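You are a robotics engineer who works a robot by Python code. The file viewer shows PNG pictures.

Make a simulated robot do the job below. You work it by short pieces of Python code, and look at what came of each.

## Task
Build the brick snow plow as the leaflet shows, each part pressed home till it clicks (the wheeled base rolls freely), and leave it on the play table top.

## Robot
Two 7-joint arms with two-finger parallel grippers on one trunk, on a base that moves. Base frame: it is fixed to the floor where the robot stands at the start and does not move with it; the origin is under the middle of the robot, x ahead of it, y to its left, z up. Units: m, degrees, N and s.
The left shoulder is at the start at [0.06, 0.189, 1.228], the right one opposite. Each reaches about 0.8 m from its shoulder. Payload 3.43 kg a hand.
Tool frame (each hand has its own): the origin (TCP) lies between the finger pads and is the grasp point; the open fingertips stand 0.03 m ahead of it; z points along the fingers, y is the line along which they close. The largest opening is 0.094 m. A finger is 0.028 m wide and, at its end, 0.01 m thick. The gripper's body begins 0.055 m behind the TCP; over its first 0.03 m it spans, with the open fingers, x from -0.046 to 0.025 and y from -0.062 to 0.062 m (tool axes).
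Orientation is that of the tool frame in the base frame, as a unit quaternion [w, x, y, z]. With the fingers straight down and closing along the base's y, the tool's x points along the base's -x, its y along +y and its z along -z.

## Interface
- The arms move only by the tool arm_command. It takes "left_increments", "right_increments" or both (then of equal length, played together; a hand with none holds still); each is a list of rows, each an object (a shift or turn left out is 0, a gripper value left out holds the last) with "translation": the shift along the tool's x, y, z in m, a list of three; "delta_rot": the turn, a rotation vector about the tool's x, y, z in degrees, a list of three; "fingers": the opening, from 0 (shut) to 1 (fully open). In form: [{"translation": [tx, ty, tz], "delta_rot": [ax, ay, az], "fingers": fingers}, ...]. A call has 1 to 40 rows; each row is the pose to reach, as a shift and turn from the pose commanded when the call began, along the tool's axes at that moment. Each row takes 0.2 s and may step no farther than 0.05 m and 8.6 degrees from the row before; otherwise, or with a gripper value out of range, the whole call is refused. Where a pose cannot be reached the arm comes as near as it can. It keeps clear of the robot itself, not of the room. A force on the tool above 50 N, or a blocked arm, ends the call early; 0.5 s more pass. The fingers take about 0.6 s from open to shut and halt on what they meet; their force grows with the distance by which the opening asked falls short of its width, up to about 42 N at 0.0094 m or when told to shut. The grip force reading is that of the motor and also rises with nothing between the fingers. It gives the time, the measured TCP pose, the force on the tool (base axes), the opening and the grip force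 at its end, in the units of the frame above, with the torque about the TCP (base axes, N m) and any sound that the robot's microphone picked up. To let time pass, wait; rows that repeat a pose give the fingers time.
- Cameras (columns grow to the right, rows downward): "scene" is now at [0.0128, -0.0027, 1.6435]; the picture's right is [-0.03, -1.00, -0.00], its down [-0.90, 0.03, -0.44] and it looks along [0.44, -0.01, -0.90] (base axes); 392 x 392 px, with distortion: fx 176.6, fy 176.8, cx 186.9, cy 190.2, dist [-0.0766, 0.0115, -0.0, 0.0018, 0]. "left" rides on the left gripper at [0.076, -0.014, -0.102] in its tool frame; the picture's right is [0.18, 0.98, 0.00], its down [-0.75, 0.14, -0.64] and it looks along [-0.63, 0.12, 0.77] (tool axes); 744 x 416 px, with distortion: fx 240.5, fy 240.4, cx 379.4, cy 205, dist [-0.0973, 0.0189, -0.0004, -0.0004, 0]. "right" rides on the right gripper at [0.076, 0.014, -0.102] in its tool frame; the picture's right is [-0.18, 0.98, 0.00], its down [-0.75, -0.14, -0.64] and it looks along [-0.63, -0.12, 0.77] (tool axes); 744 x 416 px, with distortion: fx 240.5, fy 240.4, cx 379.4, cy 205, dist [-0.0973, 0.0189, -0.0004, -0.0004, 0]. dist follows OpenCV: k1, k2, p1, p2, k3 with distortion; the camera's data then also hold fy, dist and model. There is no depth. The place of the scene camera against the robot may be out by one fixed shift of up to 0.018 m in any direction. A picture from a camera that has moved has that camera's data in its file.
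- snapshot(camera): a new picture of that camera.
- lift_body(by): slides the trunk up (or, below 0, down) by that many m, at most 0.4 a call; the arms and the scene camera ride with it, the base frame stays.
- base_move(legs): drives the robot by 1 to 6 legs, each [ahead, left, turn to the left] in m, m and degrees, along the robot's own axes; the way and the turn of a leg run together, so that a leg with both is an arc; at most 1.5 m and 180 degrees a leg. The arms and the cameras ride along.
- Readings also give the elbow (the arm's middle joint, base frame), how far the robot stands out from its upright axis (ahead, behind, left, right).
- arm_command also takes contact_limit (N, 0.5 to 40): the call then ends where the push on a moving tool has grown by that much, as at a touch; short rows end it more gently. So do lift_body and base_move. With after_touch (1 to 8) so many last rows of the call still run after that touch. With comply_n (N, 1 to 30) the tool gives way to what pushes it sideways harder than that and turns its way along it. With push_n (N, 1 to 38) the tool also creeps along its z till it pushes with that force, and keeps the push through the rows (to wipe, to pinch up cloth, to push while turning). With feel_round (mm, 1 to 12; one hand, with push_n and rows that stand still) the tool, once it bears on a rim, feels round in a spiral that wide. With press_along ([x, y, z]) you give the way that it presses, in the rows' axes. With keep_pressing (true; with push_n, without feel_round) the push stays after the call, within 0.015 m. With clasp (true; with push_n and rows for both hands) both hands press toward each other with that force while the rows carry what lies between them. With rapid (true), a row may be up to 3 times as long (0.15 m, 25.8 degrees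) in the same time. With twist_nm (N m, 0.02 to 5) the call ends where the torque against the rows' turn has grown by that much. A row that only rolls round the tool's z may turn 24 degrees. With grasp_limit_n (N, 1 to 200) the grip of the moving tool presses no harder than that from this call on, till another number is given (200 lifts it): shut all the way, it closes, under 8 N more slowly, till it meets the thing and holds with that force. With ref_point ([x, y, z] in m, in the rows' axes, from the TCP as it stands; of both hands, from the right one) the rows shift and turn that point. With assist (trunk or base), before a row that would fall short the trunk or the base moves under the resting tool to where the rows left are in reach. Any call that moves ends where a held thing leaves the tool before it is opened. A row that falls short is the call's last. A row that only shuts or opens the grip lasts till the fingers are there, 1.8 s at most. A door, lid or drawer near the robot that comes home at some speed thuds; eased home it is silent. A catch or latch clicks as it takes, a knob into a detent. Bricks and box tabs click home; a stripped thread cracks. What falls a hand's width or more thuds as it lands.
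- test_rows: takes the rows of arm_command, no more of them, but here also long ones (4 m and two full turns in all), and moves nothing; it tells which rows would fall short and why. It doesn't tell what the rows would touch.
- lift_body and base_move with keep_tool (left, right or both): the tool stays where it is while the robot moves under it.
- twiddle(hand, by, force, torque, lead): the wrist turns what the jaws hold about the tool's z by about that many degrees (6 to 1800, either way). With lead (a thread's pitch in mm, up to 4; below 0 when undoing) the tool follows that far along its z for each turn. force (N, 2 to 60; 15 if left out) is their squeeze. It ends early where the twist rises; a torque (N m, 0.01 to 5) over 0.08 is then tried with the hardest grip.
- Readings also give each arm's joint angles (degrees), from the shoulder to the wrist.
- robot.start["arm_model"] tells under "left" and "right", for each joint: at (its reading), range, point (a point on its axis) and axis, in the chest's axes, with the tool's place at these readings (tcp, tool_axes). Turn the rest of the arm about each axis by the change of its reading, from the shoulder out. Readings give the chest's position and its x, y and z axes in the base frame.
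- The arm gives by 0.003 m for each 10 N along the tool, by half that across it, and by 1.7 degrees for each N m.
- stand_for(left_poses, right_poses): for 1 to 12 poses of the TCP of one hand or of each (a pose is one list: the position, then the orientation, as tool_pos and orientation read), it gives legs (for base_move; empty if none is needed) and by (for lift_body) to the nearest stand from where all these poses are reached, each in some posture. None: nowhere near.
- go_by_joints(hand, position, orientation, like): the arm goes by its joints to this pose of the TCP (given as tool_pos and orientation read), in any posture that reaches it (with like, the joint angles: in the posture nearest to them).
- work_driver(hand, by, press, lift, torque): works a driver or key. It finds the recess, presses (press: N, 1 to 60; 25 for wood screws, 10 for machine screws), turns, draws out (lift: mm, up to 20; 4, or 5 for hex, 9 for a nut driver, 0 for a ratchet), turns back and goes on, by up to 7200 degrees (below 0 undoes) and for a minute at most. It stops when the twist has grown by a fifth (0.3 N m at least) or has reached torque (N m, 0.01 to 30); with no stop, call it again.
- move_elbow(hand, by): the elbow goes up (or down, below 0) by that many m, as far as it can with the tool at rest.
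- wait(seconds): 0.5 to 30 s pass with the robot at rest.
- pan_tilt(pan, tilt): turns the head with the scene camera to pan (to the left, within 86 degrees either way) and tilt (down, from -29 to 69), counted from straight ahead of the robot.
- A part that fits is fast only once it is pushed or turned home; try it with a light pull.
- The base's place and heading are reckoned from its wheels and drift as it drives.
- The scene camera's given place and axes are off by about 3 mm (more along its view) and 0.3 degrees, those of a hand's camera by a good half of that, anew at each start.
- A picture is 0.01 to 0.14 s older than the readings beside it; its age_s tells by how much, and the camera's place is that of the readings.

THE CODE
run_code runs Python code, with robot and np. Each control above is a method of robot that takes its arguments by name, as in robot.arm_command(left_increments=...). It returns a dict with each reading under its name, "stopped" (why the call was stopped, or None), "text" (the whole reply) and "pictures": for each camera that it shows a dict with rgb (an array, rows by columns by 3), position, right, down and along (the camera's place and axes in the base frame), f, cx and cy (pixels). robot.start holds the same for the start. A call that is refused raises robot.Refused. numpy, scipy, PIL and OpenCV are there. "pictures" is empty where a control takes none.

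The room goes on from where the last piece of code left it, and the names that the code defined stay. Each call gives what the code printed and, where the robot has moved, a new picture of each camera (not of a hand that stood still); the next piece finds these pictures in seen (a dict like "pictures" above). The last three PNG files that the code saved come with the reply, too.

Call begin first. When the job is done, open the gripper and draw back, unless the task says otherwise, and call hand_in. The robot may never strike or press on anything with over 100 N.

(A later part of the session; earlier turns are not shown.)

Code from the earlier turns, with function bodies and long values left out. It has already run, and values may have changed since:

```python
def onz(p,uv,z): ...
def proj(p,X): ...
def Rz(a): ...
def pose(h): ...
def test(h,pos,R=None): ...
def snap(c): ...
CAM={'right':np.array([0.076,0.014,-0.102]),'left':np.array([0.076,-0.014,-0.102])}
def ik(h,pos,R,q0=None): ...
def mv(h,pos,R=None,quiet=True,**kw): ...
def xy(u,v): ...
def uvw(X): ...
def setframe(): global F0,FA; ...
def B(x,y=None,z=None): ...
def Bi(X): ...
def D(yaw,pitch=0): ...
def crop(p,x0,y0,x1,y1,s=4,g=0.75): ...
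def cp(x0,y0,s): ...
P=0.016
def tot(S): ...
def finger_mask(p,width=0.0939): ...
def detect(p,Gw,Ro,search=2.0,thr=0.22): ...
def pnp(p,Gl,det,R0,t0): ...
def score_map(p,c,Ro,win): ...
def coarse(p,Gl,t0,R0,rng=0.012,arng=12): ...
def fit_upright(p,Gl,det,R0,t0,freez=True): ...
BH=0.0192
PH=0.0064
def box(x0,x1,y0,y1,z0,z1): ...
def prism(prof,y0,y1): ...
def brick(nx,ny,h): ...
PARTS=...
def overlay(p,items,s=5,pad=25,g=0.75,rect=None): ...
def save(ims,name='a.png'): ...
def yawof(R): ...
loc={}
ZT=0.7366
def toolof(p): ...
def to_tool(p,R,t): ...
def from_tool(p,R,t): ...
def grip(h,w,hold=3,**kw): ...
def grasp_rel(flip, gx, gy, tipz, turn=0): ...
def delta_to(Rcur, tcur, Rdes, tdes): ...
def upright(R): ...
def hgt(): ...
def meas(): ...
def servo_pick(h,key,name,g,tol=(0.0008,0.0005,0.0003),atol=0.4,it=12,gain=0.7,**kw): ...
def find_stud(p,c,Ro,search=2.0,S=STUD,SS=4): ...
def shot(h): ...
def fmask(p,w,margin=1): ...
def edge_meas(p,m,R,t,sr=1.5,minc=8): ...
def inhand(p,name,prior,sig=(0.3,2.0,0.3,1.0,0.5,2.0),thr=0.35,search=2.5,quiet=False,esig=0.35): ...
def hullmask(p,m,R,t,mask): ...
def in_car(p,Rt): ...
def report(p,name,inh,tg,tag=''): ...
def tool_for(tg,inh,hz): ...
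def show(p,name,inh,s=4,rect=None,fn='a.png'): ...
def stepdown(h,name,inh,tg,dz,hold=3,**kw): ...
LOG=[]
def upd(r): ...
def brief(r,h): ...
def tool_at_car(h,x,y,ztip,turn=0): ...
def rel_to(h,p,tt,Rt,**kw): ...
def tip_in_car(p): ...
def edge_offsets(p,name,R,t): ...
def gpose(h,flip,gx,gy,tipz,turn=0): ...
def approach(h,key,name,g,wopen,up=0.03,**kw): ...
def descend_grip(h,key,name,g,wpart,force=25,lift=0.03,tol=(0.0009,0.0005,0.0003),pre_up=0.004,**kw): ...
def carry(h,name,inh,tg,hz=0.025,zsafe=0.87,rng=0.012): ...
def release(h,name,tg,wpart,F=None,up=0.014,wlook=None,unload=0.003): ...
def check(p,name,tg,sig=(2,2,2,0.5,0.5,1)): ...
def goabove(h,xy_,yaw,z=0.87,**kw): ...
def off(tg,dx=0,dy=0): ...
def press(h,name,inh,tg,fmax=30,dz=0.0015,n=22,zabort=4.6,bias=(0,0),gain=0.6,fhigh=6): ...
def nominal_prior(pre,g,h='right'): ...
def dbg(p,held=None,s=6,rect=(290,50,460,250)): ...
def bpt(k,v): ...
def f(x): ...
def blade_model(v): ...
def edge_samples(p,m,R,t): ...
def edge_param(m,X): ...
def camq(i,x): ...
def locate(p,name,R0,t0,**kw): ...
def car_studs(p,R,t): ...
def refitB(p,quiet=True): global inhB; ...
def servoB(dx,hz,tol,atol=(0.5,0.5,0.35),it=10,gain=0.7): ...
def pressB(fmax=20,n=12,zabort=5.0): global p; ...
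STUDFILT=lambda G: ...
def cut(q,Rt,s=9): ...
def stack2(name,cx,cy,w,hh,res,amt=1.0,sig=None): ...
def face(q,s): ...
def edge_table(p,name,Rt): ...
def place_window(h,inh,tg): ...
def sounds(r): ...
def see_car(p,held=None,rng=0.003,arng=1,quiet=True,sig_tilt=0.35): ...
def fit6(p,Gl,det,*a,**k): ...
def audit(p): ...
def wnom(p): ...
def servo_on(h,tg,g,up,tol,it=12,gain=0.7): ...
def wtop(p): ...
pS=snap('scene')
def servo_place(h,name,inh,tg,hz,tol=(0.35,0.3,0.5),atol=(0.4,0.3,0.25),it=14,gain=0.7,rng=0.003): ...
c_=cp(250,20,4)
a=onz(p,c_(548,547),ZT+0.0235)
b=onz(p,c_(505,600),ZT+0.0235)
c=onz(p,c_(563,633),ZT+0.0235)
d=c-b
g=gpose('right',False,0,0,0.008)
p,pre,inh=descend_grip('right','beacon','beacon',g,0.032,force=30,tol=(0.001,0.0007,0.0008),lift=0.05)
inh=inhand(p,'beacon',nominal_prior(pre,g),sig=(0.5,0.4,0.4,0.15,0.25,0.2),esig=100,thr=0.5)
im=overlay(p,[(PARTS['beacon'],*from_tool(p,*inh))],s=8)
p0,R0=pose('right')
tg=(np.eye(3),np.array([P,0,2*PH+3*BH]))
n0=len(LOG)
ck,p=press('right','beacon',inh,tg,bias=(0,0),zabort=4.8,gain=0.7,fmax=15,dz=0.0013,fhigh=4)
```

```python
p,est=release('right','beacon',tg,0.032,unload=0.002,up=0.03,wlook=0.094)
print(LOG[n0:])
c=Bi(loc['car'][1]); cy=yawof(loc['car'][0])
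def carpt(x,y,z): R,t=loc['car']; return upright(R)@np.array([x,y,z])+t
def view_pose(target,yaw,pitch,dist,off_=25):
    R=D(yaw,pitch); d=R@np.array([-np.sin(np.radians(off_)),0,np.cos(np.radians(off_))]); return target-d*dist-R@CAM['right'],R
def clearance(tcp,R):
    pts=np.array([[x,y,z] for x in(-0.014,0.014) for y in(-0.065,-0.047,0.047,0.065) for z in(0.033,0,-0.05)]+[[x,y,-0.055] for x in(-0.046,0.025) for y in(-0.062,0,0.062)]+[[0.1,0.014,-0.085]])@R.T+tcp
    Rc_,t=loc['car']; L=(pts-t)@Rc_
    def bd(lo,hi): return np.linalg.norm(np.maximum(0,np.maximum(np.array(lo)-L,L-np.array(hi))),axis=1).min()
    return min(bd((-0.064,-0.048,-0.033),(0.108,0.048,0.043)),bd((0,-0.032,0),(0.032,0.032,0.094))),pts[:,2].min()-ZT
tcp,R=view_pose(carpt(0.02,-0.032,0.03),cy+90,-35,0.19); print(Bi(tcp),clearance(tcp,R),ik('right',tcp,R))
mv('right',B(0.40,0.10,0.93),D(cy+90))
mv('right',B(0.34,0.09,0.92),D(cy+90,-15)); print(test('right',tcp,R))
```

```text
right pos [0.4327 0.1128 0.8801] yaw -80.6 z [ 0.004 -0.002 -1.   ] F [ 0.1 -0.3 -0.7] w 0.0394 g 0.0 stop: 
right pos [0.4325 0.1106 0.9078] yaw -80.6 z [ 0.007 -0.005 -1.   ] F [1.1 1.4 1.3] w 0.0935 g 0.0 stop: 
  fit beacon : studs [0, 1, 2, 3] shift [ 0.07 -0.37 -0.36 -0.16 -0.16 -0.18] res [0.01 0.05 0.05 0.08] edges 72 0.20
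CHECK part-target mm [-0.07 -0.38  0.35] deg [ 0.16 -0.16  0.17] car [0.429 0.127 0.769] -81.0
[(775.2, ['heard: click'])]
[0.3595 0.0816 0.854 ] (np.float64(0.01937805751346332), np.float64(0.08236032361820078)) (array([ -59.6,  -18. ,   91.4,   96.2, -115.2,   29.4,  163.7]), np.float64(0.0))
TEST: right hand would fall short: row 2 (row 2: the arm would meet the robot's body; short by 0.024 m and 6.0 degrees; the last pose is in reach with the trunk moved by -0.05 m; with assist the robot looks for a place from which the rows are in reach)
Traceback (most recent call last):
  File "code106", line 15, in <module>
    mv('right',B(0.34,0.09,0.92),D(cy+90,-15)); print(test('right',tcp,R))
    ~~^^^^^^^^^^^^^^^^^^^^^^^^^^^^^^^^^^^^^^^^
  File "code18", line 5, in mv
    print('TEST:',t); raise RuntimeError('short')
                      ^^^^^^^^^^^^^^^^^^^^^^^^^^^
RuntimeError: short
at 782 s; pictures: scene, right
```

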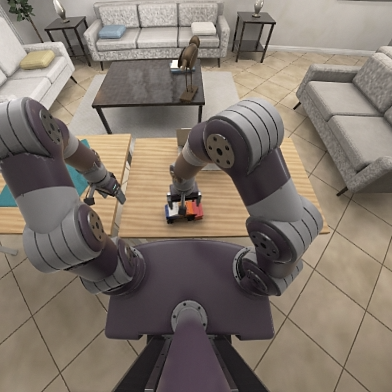

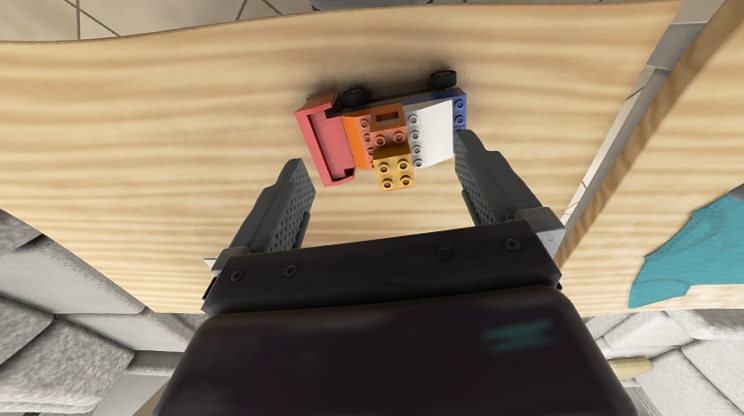

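```python
fin=[]
def visit(tcp,R,via=0.94):
    cl=clearance(tcp,R); assert cl[0]>0.012 and cl[1]>0.02,cl
    p0,R0=pose('right'); 
    if p0[2]<via-0.005: mv('right',np.r_[p0[:2],via],R0,step=0.03)
    mv('right',np.r_[tcp[:2],max(via,tcp[2])],R,step=0.03); mv('right',tcp,R,hold=2,step=0.025)
    q=shot('right'); see_car(q,rng=0.005,arng=2,quiet=False); q['car']=loc['car']; audit(q); fin.append(q); return q
def carcut(q,s=5):
    R,t=q['car']; V=np.array([[x,y,z] for x in(-0.066,0.11) for y in(-0.05,0.05) for z in(-0.033,0.03)]+[[x,y,0.095] for x in (0,0.032) for y in(-0.03,0.03)])@R.T+t
    uv=proj(q,V); x0,y0=np.maximum(uv.min(0)-4,0).astype(int); x1,y1=np.minimum(uv.max(0)+4,[744,416]).astype(int)
    return crop(q,x0,y0,x1,y1,s,0.7)[::-1,::-1]
q=visit(*view_pose(carpt(0.02,0,0.04),cy+180,-12,0.215,off_=25))
q=visit(*view_pose(carpt(0.02,0.03,0.03),cy+265,0,0.205,off_=33))
save([carcut(x) for x in fin])
```

```text
Traceback (most recent call last):
  File "code107", line 13, in <module>
    q=visit(*view_pose(carpt(0.02,0,0.04),cy+180,-12,0.215,off_=25))
  File "code107", line 4, in visit
    cl=clearance(tcp,R); assert cl[0]>0.012 and cl[1]>0.02,cl
                                ^^^^^^^^^^^^^^^^^^^^^^^^^^
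AssertionError: (np.float64(0.004714960256039499), np.float64(0.12493134393525507))
at 782 s; pictures: none, as the robot has not moved
```

```python
def safe_view(target,yaw,pitch,off_,d0=0.16):
    d=d0
    while True:
        tcp,R=view_pose(target,yaw,pitch,d,off_); cl=clearance(tcp,R)
        if cl[0]>0.025 and cl[1]>0.025: print(round(d,3),Bi(tcp)); return tcp,R
        d+=0.005
q=visit(*safe_view(carpt(0.02,0,0.04),cy+180,-15,27))
q=visit(*safe_view(carpt(0.02,0.03,0.03),cy+262,0,35))
save([carcut(x) for x in fin])
```

```text
0.235 [0.455  0.0527 0.9048]
car q 0.48 n 14 [0.4313 0.1275 0.7697] ypr [-80.93   0.06   0.18] res 0.13
   obrick4 4 px [0.03 0.11] as height 0.17 mm (0.68 px/mm)
   oslope5 4 px [ 0.07 -0.06] as height -0.06 mm (0.68 px/mm)
   roof10 4 px [-0.2  -0.05] as height -0.09 mm (0.87 px/mm)
   beacon11 4 px [0.06 0.04] as height 0.05 mm (0.97 px/mm)
0.215 [0.5111 0.1273 0.8738]
car q 0.40 n 9 [0.4296 0.1282 0.7706] ypr [-81.04   0.41  -0.22] res 0.13
   blue2 2 px [-0.19  0.91] as height 1.39 mm (0.67 px/mm)
   blue3 1 px [-0.05  0.05] as height 0.08 mm (0.67 px/mm)
   oslope5 4 px [0.04 0.  ] as height 0.02 mm (0.69 px/mm)
   white7 1 px [1.02 0.1 ] as height 0.13 mm (0.73 px/mm)
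   roof10 2 px [-0.07 -0.05] as height -0.06 mm (0.93 px/mm)
at 792 s; pictures: scene, right, a.png
```

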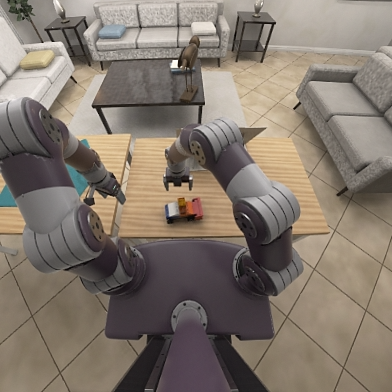

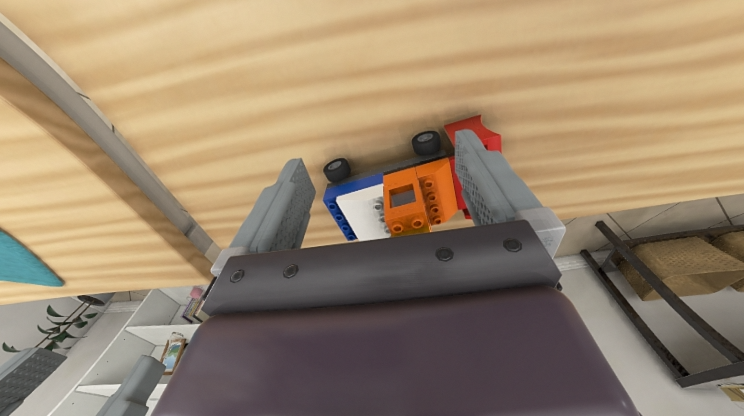

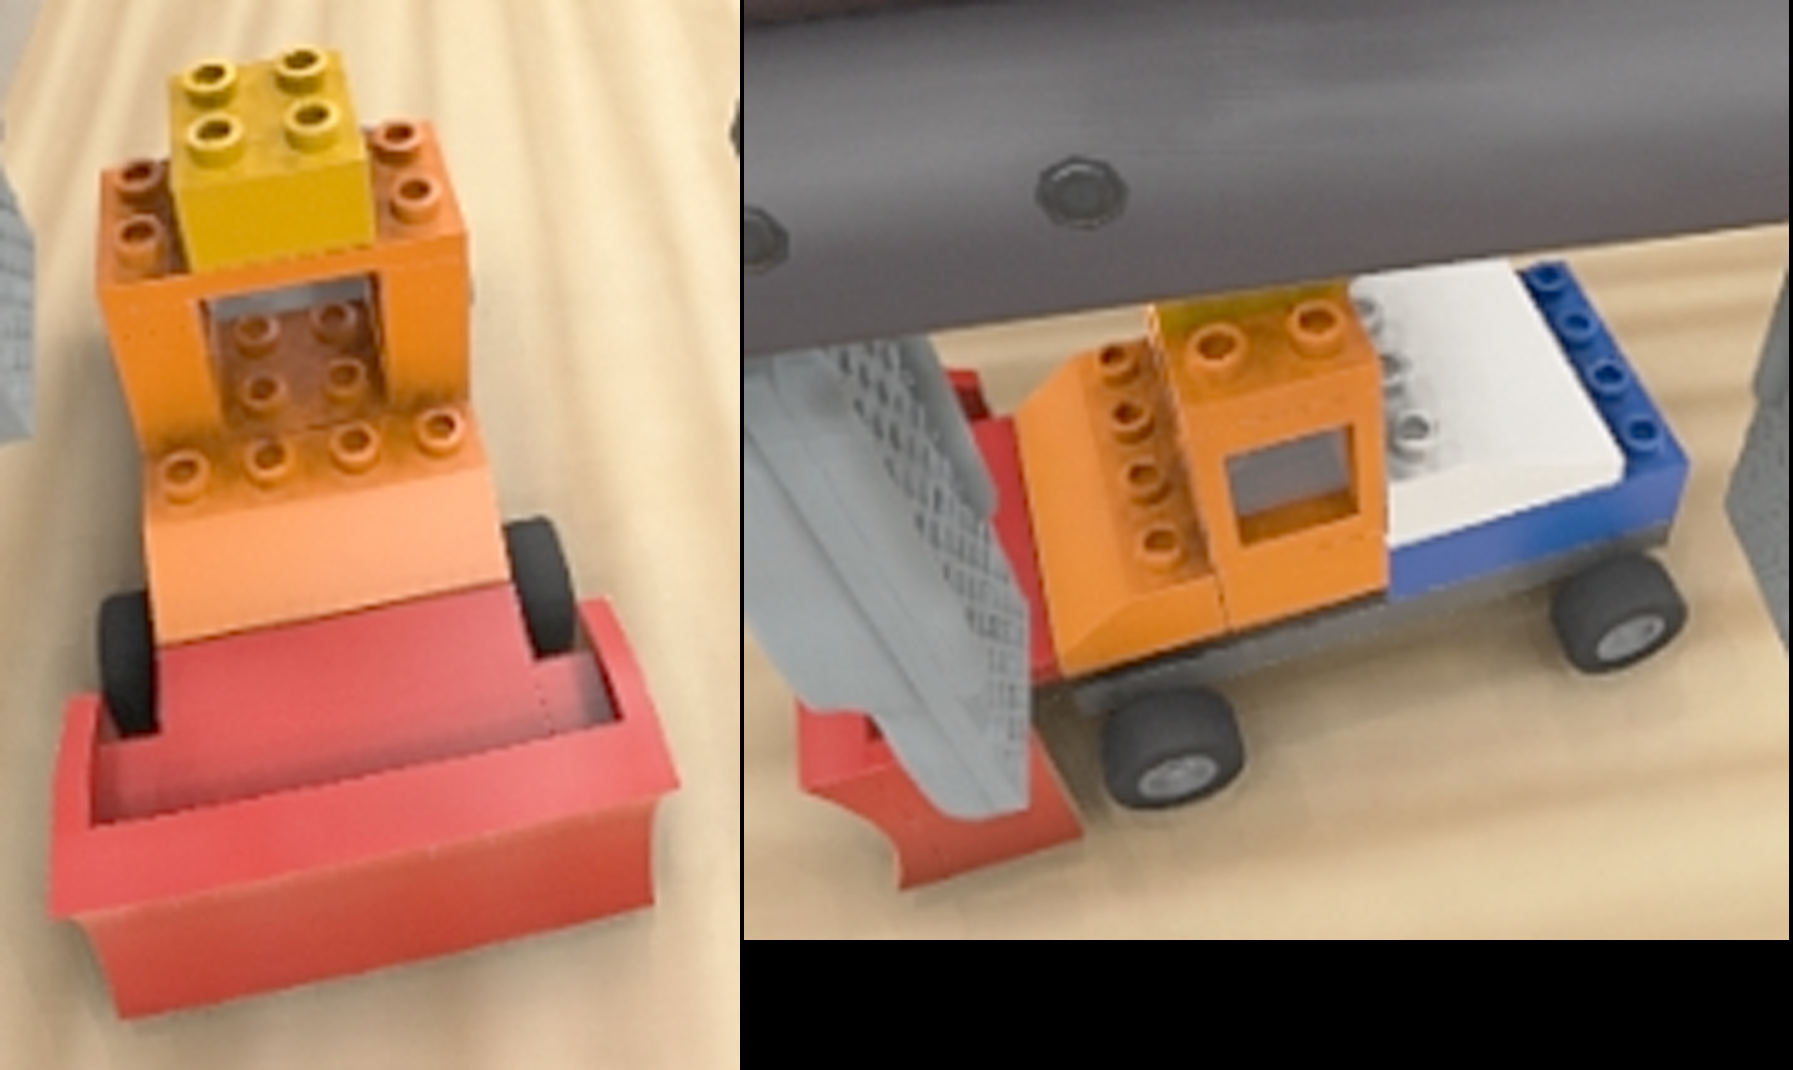

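```python
p0,R0=pose('right'); mv('right',np.r_[p0[:2],0.96],R0)
mv('right',B(0.50,0.08,0.96),D(90)); mv('right',B(0.50,0.08,0.96),D(9))
r=upd(robot.base_move(legs=[[-0.15,0.0,0]])); print(Bi(np.r_[r['robot x, y, heading'][:2],0]),r['stopped'])
mv('left',B(0.25,0.42,0.98),D(0))
mv('right',B(0.39,0.10,0.93),D(9),hold=1); q=shot('right'); see_car(q,rng=0.008,arng=3,quiet=False); audit(q); cy=yawof(loc['car'][0])
fin=[]
q=visit(*safe_view(carpt(0.02,-0.032,0.035),cy+90,-35,25),via=0.92)
save([carcut(x,6) for x in fin])
```

```text
[-0.07    0.0808  0.    ] None
car q 0.63 n 12 [0.4291 0.1284 0.7688] ypr [-80.88  -0.12  -0.32] res 0.10
   blue3 2 px [0.06 0.05] as height 0.17 mm (0.45 px/mm)
   oslope5 1 px [0.15 0.01] as height -0.01 mm (0.41 px/mm)
   white7 4 px [-0.08 -0.03] as height -0.09 mm (0.48 px/mm)
   roof10 2 px [0.04 0.03] as height 0.05 mm (0.55 px/mm)
   beacon11 4 px [-0.01  0.01] as height 0.01 mm (0.69 px/mm)
0.2 [0.3511 0.0814 0.8638]
car q 0.40 n 10 [0.4299 0.1292 0.7696] ypr [-80.5    0.16  -0.15] res 0.09
   blue2 1 px [-0.02  0.1 ] as height 0.10 mm (0.95 px/mm)
   blue3 2 px [-1.17 -0.89] as height -1.14 mm (1.03 px/mm)
   oslope5 2 px [-0.01  0.01] as height 0.01 mm (1.01 px/mm)
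   white7 1 px [-0.05 -0.05] as height -0.05 mm (1.11 px/mm)
   roof10 2 px [0.03 0.09] as height 0.07 mm (1.21 px/mm)
   beacon11 2 px [-0.03 -0.17] as height -0.14 mm (1.18 px/mm)
at 805 s; pictures: scene, right, left, a.png
```

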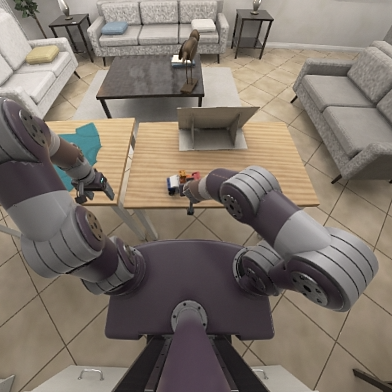

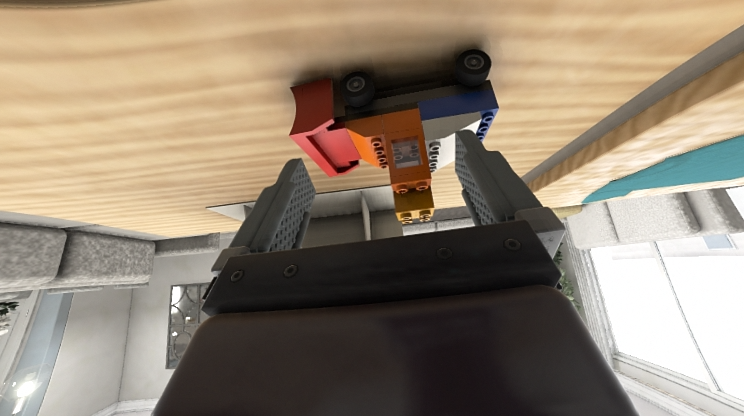

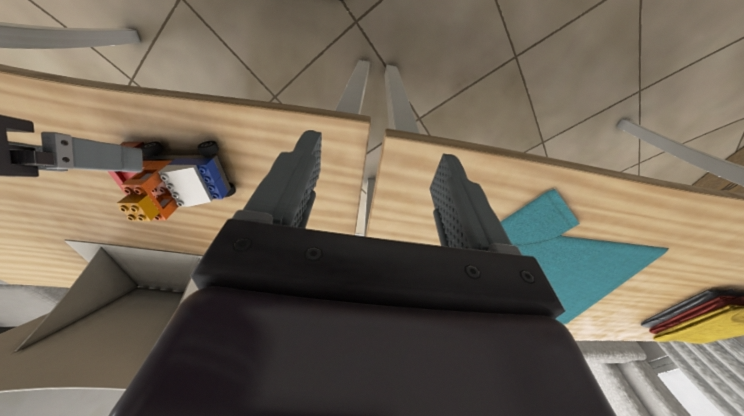

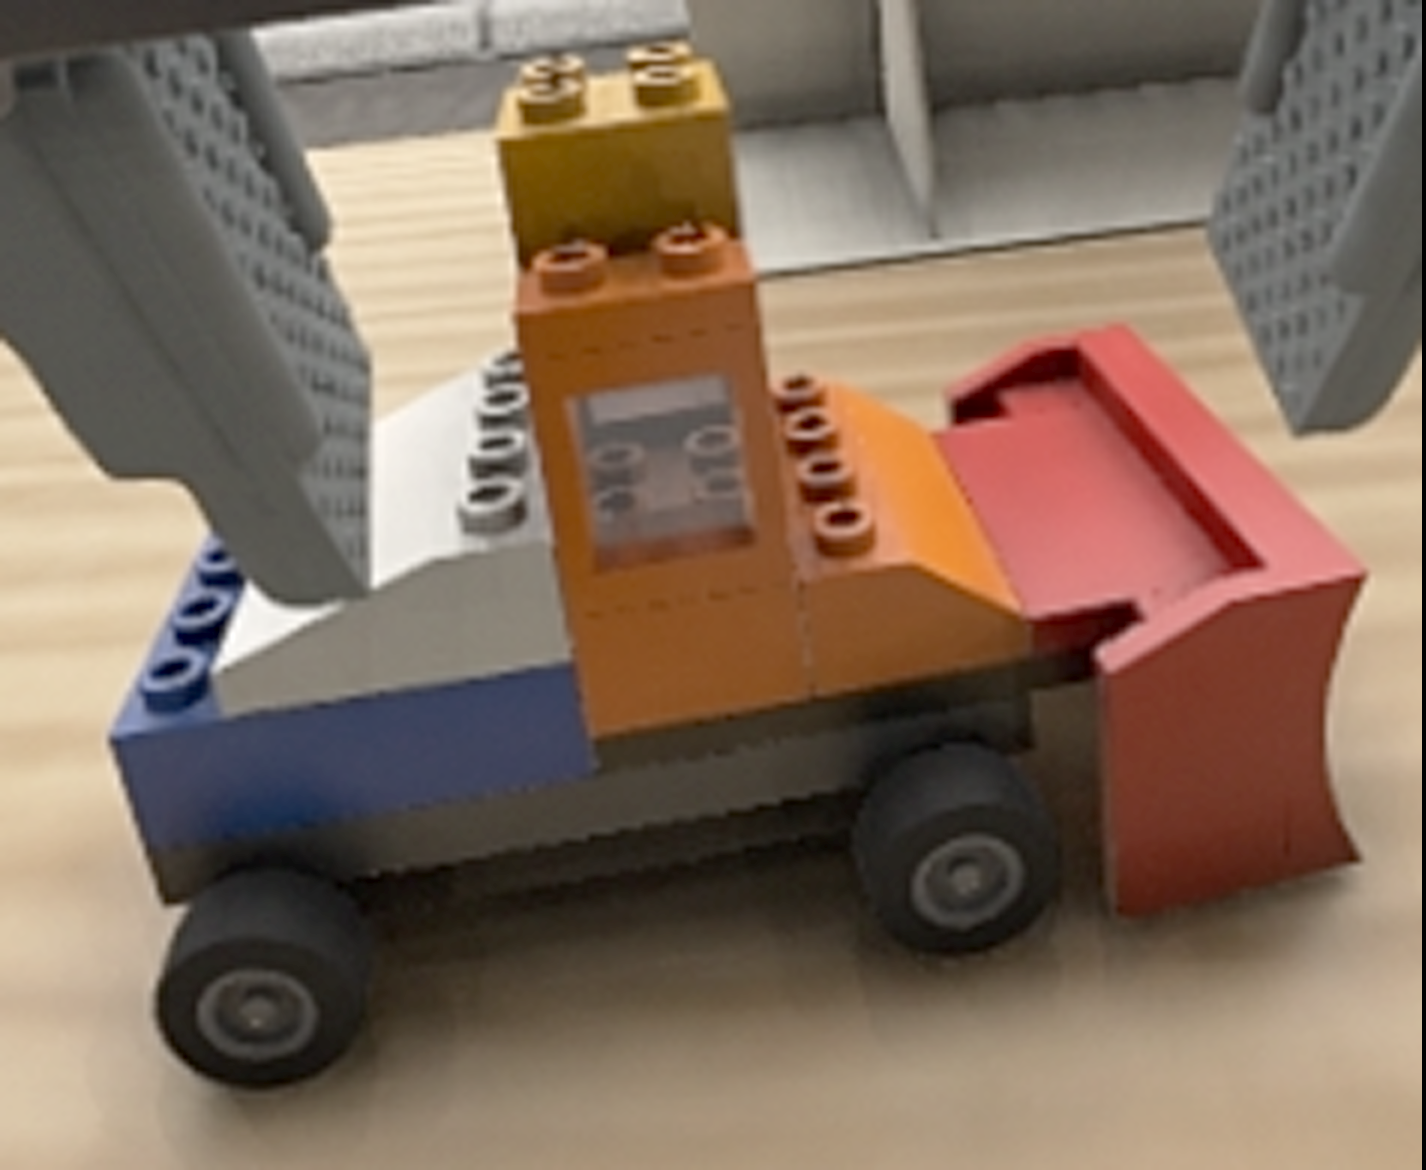

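```python
p0,R0=pose('right'); mv('right',p0+B(-0.03,0,0.07)-F0,R0)
mv('right',B(0.30,-0.12,0.98),D(0),fingers=1.0,hold=1,quiet=False)
mv('left',B(0.27,0.36,0.98),D(0),fingers=1.0,hold=1,quiet=False)
r=upd(robot.wait(seconds=3))
q=shot('right'); see_car(q,rng=0.006,arng=2,quiet=False)
print([l for l in LOG if 'heard' in l[1][0]])
pS=snap('scene'); save([crop(pS,110,90,330,230,5,1.0)])
```

```text
TEST: right hand would fall short: row 4 (row 4: joint 4 at its end (1 is at the shoulder); short by 0.023 m and 4.0 degrees; another posture of the arm reaches the last pose; with assist the robot looks for a place from which the rows are in reach)
Traceback (most recent call last):
  File "code110", line 3, in <module>
    mv('right',B(0.30,-0.12,0.98),D(0),fingers=1.0,hold=1,quiet=False)
    ~~^^^^^^^^^^^^^^^^^^^^^^^^^^^^^^^^^^^^^^^^^^^^^^^^^^^^^^^^^^^^^^^^
  File "code18", line 5, in mv
    print('TEST:',t); raise RuntimeError('short')
                      ^^^^^^^^^^^^^^^^^^^^^^^^^^^
RuntimeError: short
at 806 s; pictures: scene, right
```

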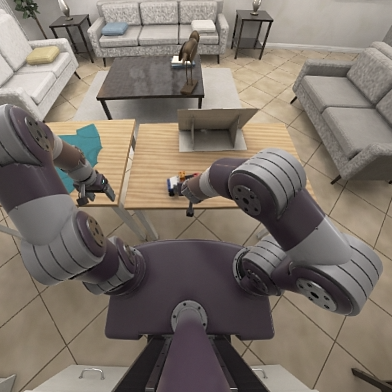

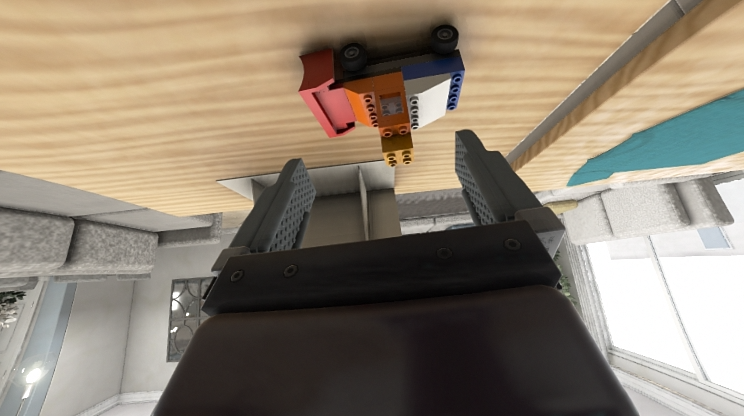

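```python
mv('right',B(0.36,0.06,0.98),D(5),quiet=False)
mv('right',B(0.34,-0.20,0.98),D(0),fingers=1.0,hold=1,quiet=False)
mv('left',B(0.27,0.38,0.98),D(0),fingers=1.0,hold=1,quiet=False)
r=upd(robot.wait(seconds=3))
print([l for l in LOG if 'heard' in l[1][0]])
pS=snap('scene'); save([crop(pS,110,90,330,230,5,1.0)])
```

```text
right pos [0.3597 0.0592 0.9782] yaw 4.9 z [ 0.001  0.008 -1.   ] F [-0.2  0.5 -0.9] w 0.0935 g 0.1 stop: 
right pos [ 0.3361 -0.2023  0.9827] yaw 0.1 z [ 0.006 -0.003 -1.   ] F [ 0.7 -0.1 -0.7] w 0.0935 g 0.0 stop: 
left pos [0.2702 0.379  0.9794] yaw 0.0 z [-0.002  0.    -1.   ] F [-1.1  0.6 -0.1] w 0.0941 g 0.0 stop: 
[(222.9, ['heard: click']), (254.9, ['heard: click']), (290.4, ['heard: click']), (328.9, ['heard: click']), (364.8, ['heard: click']), (413.5, ['heard: click']), (489.3, ['heard: click']), (555.9, ['heard: click']), (609.9, ['heard: click']), (640.7, ['heard: click']), (642.3, ['heard: pop, click']), (644.6, ['heard: pop', 'stops so far: 1, the hardest at 56 N']), (681.8, ['heard: click']), (729.1, ['heard: click']), (775.2, ['heard: click'])]
at 814 s; pictures: scene, right, left, a.png
```

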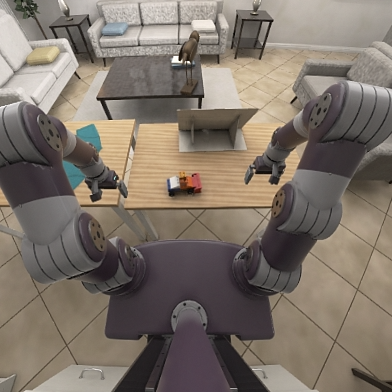

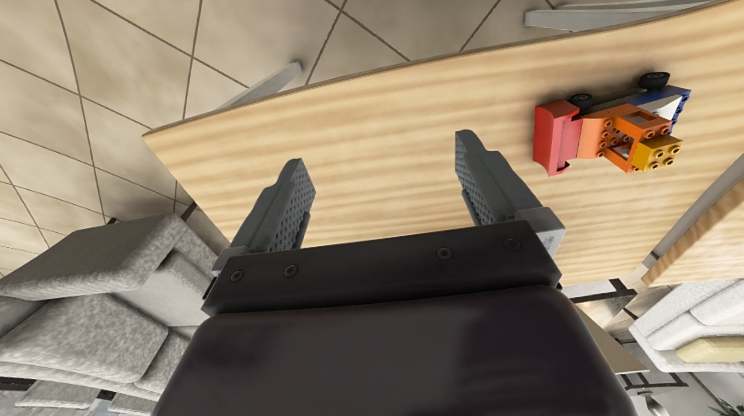

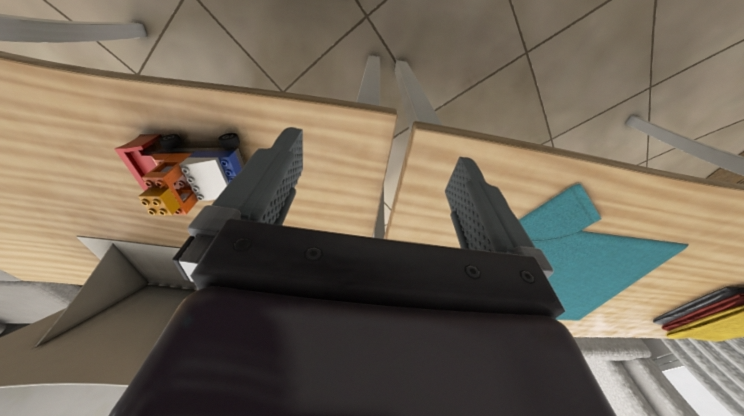

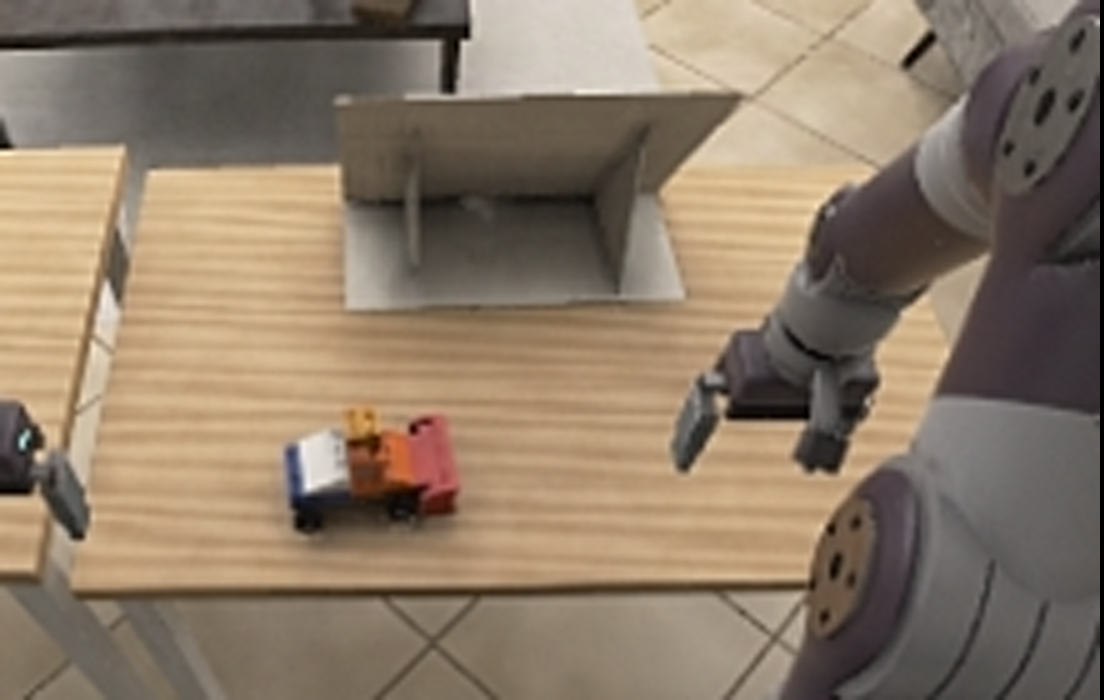

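Request:
hand_in()

```text
Handed in.
```

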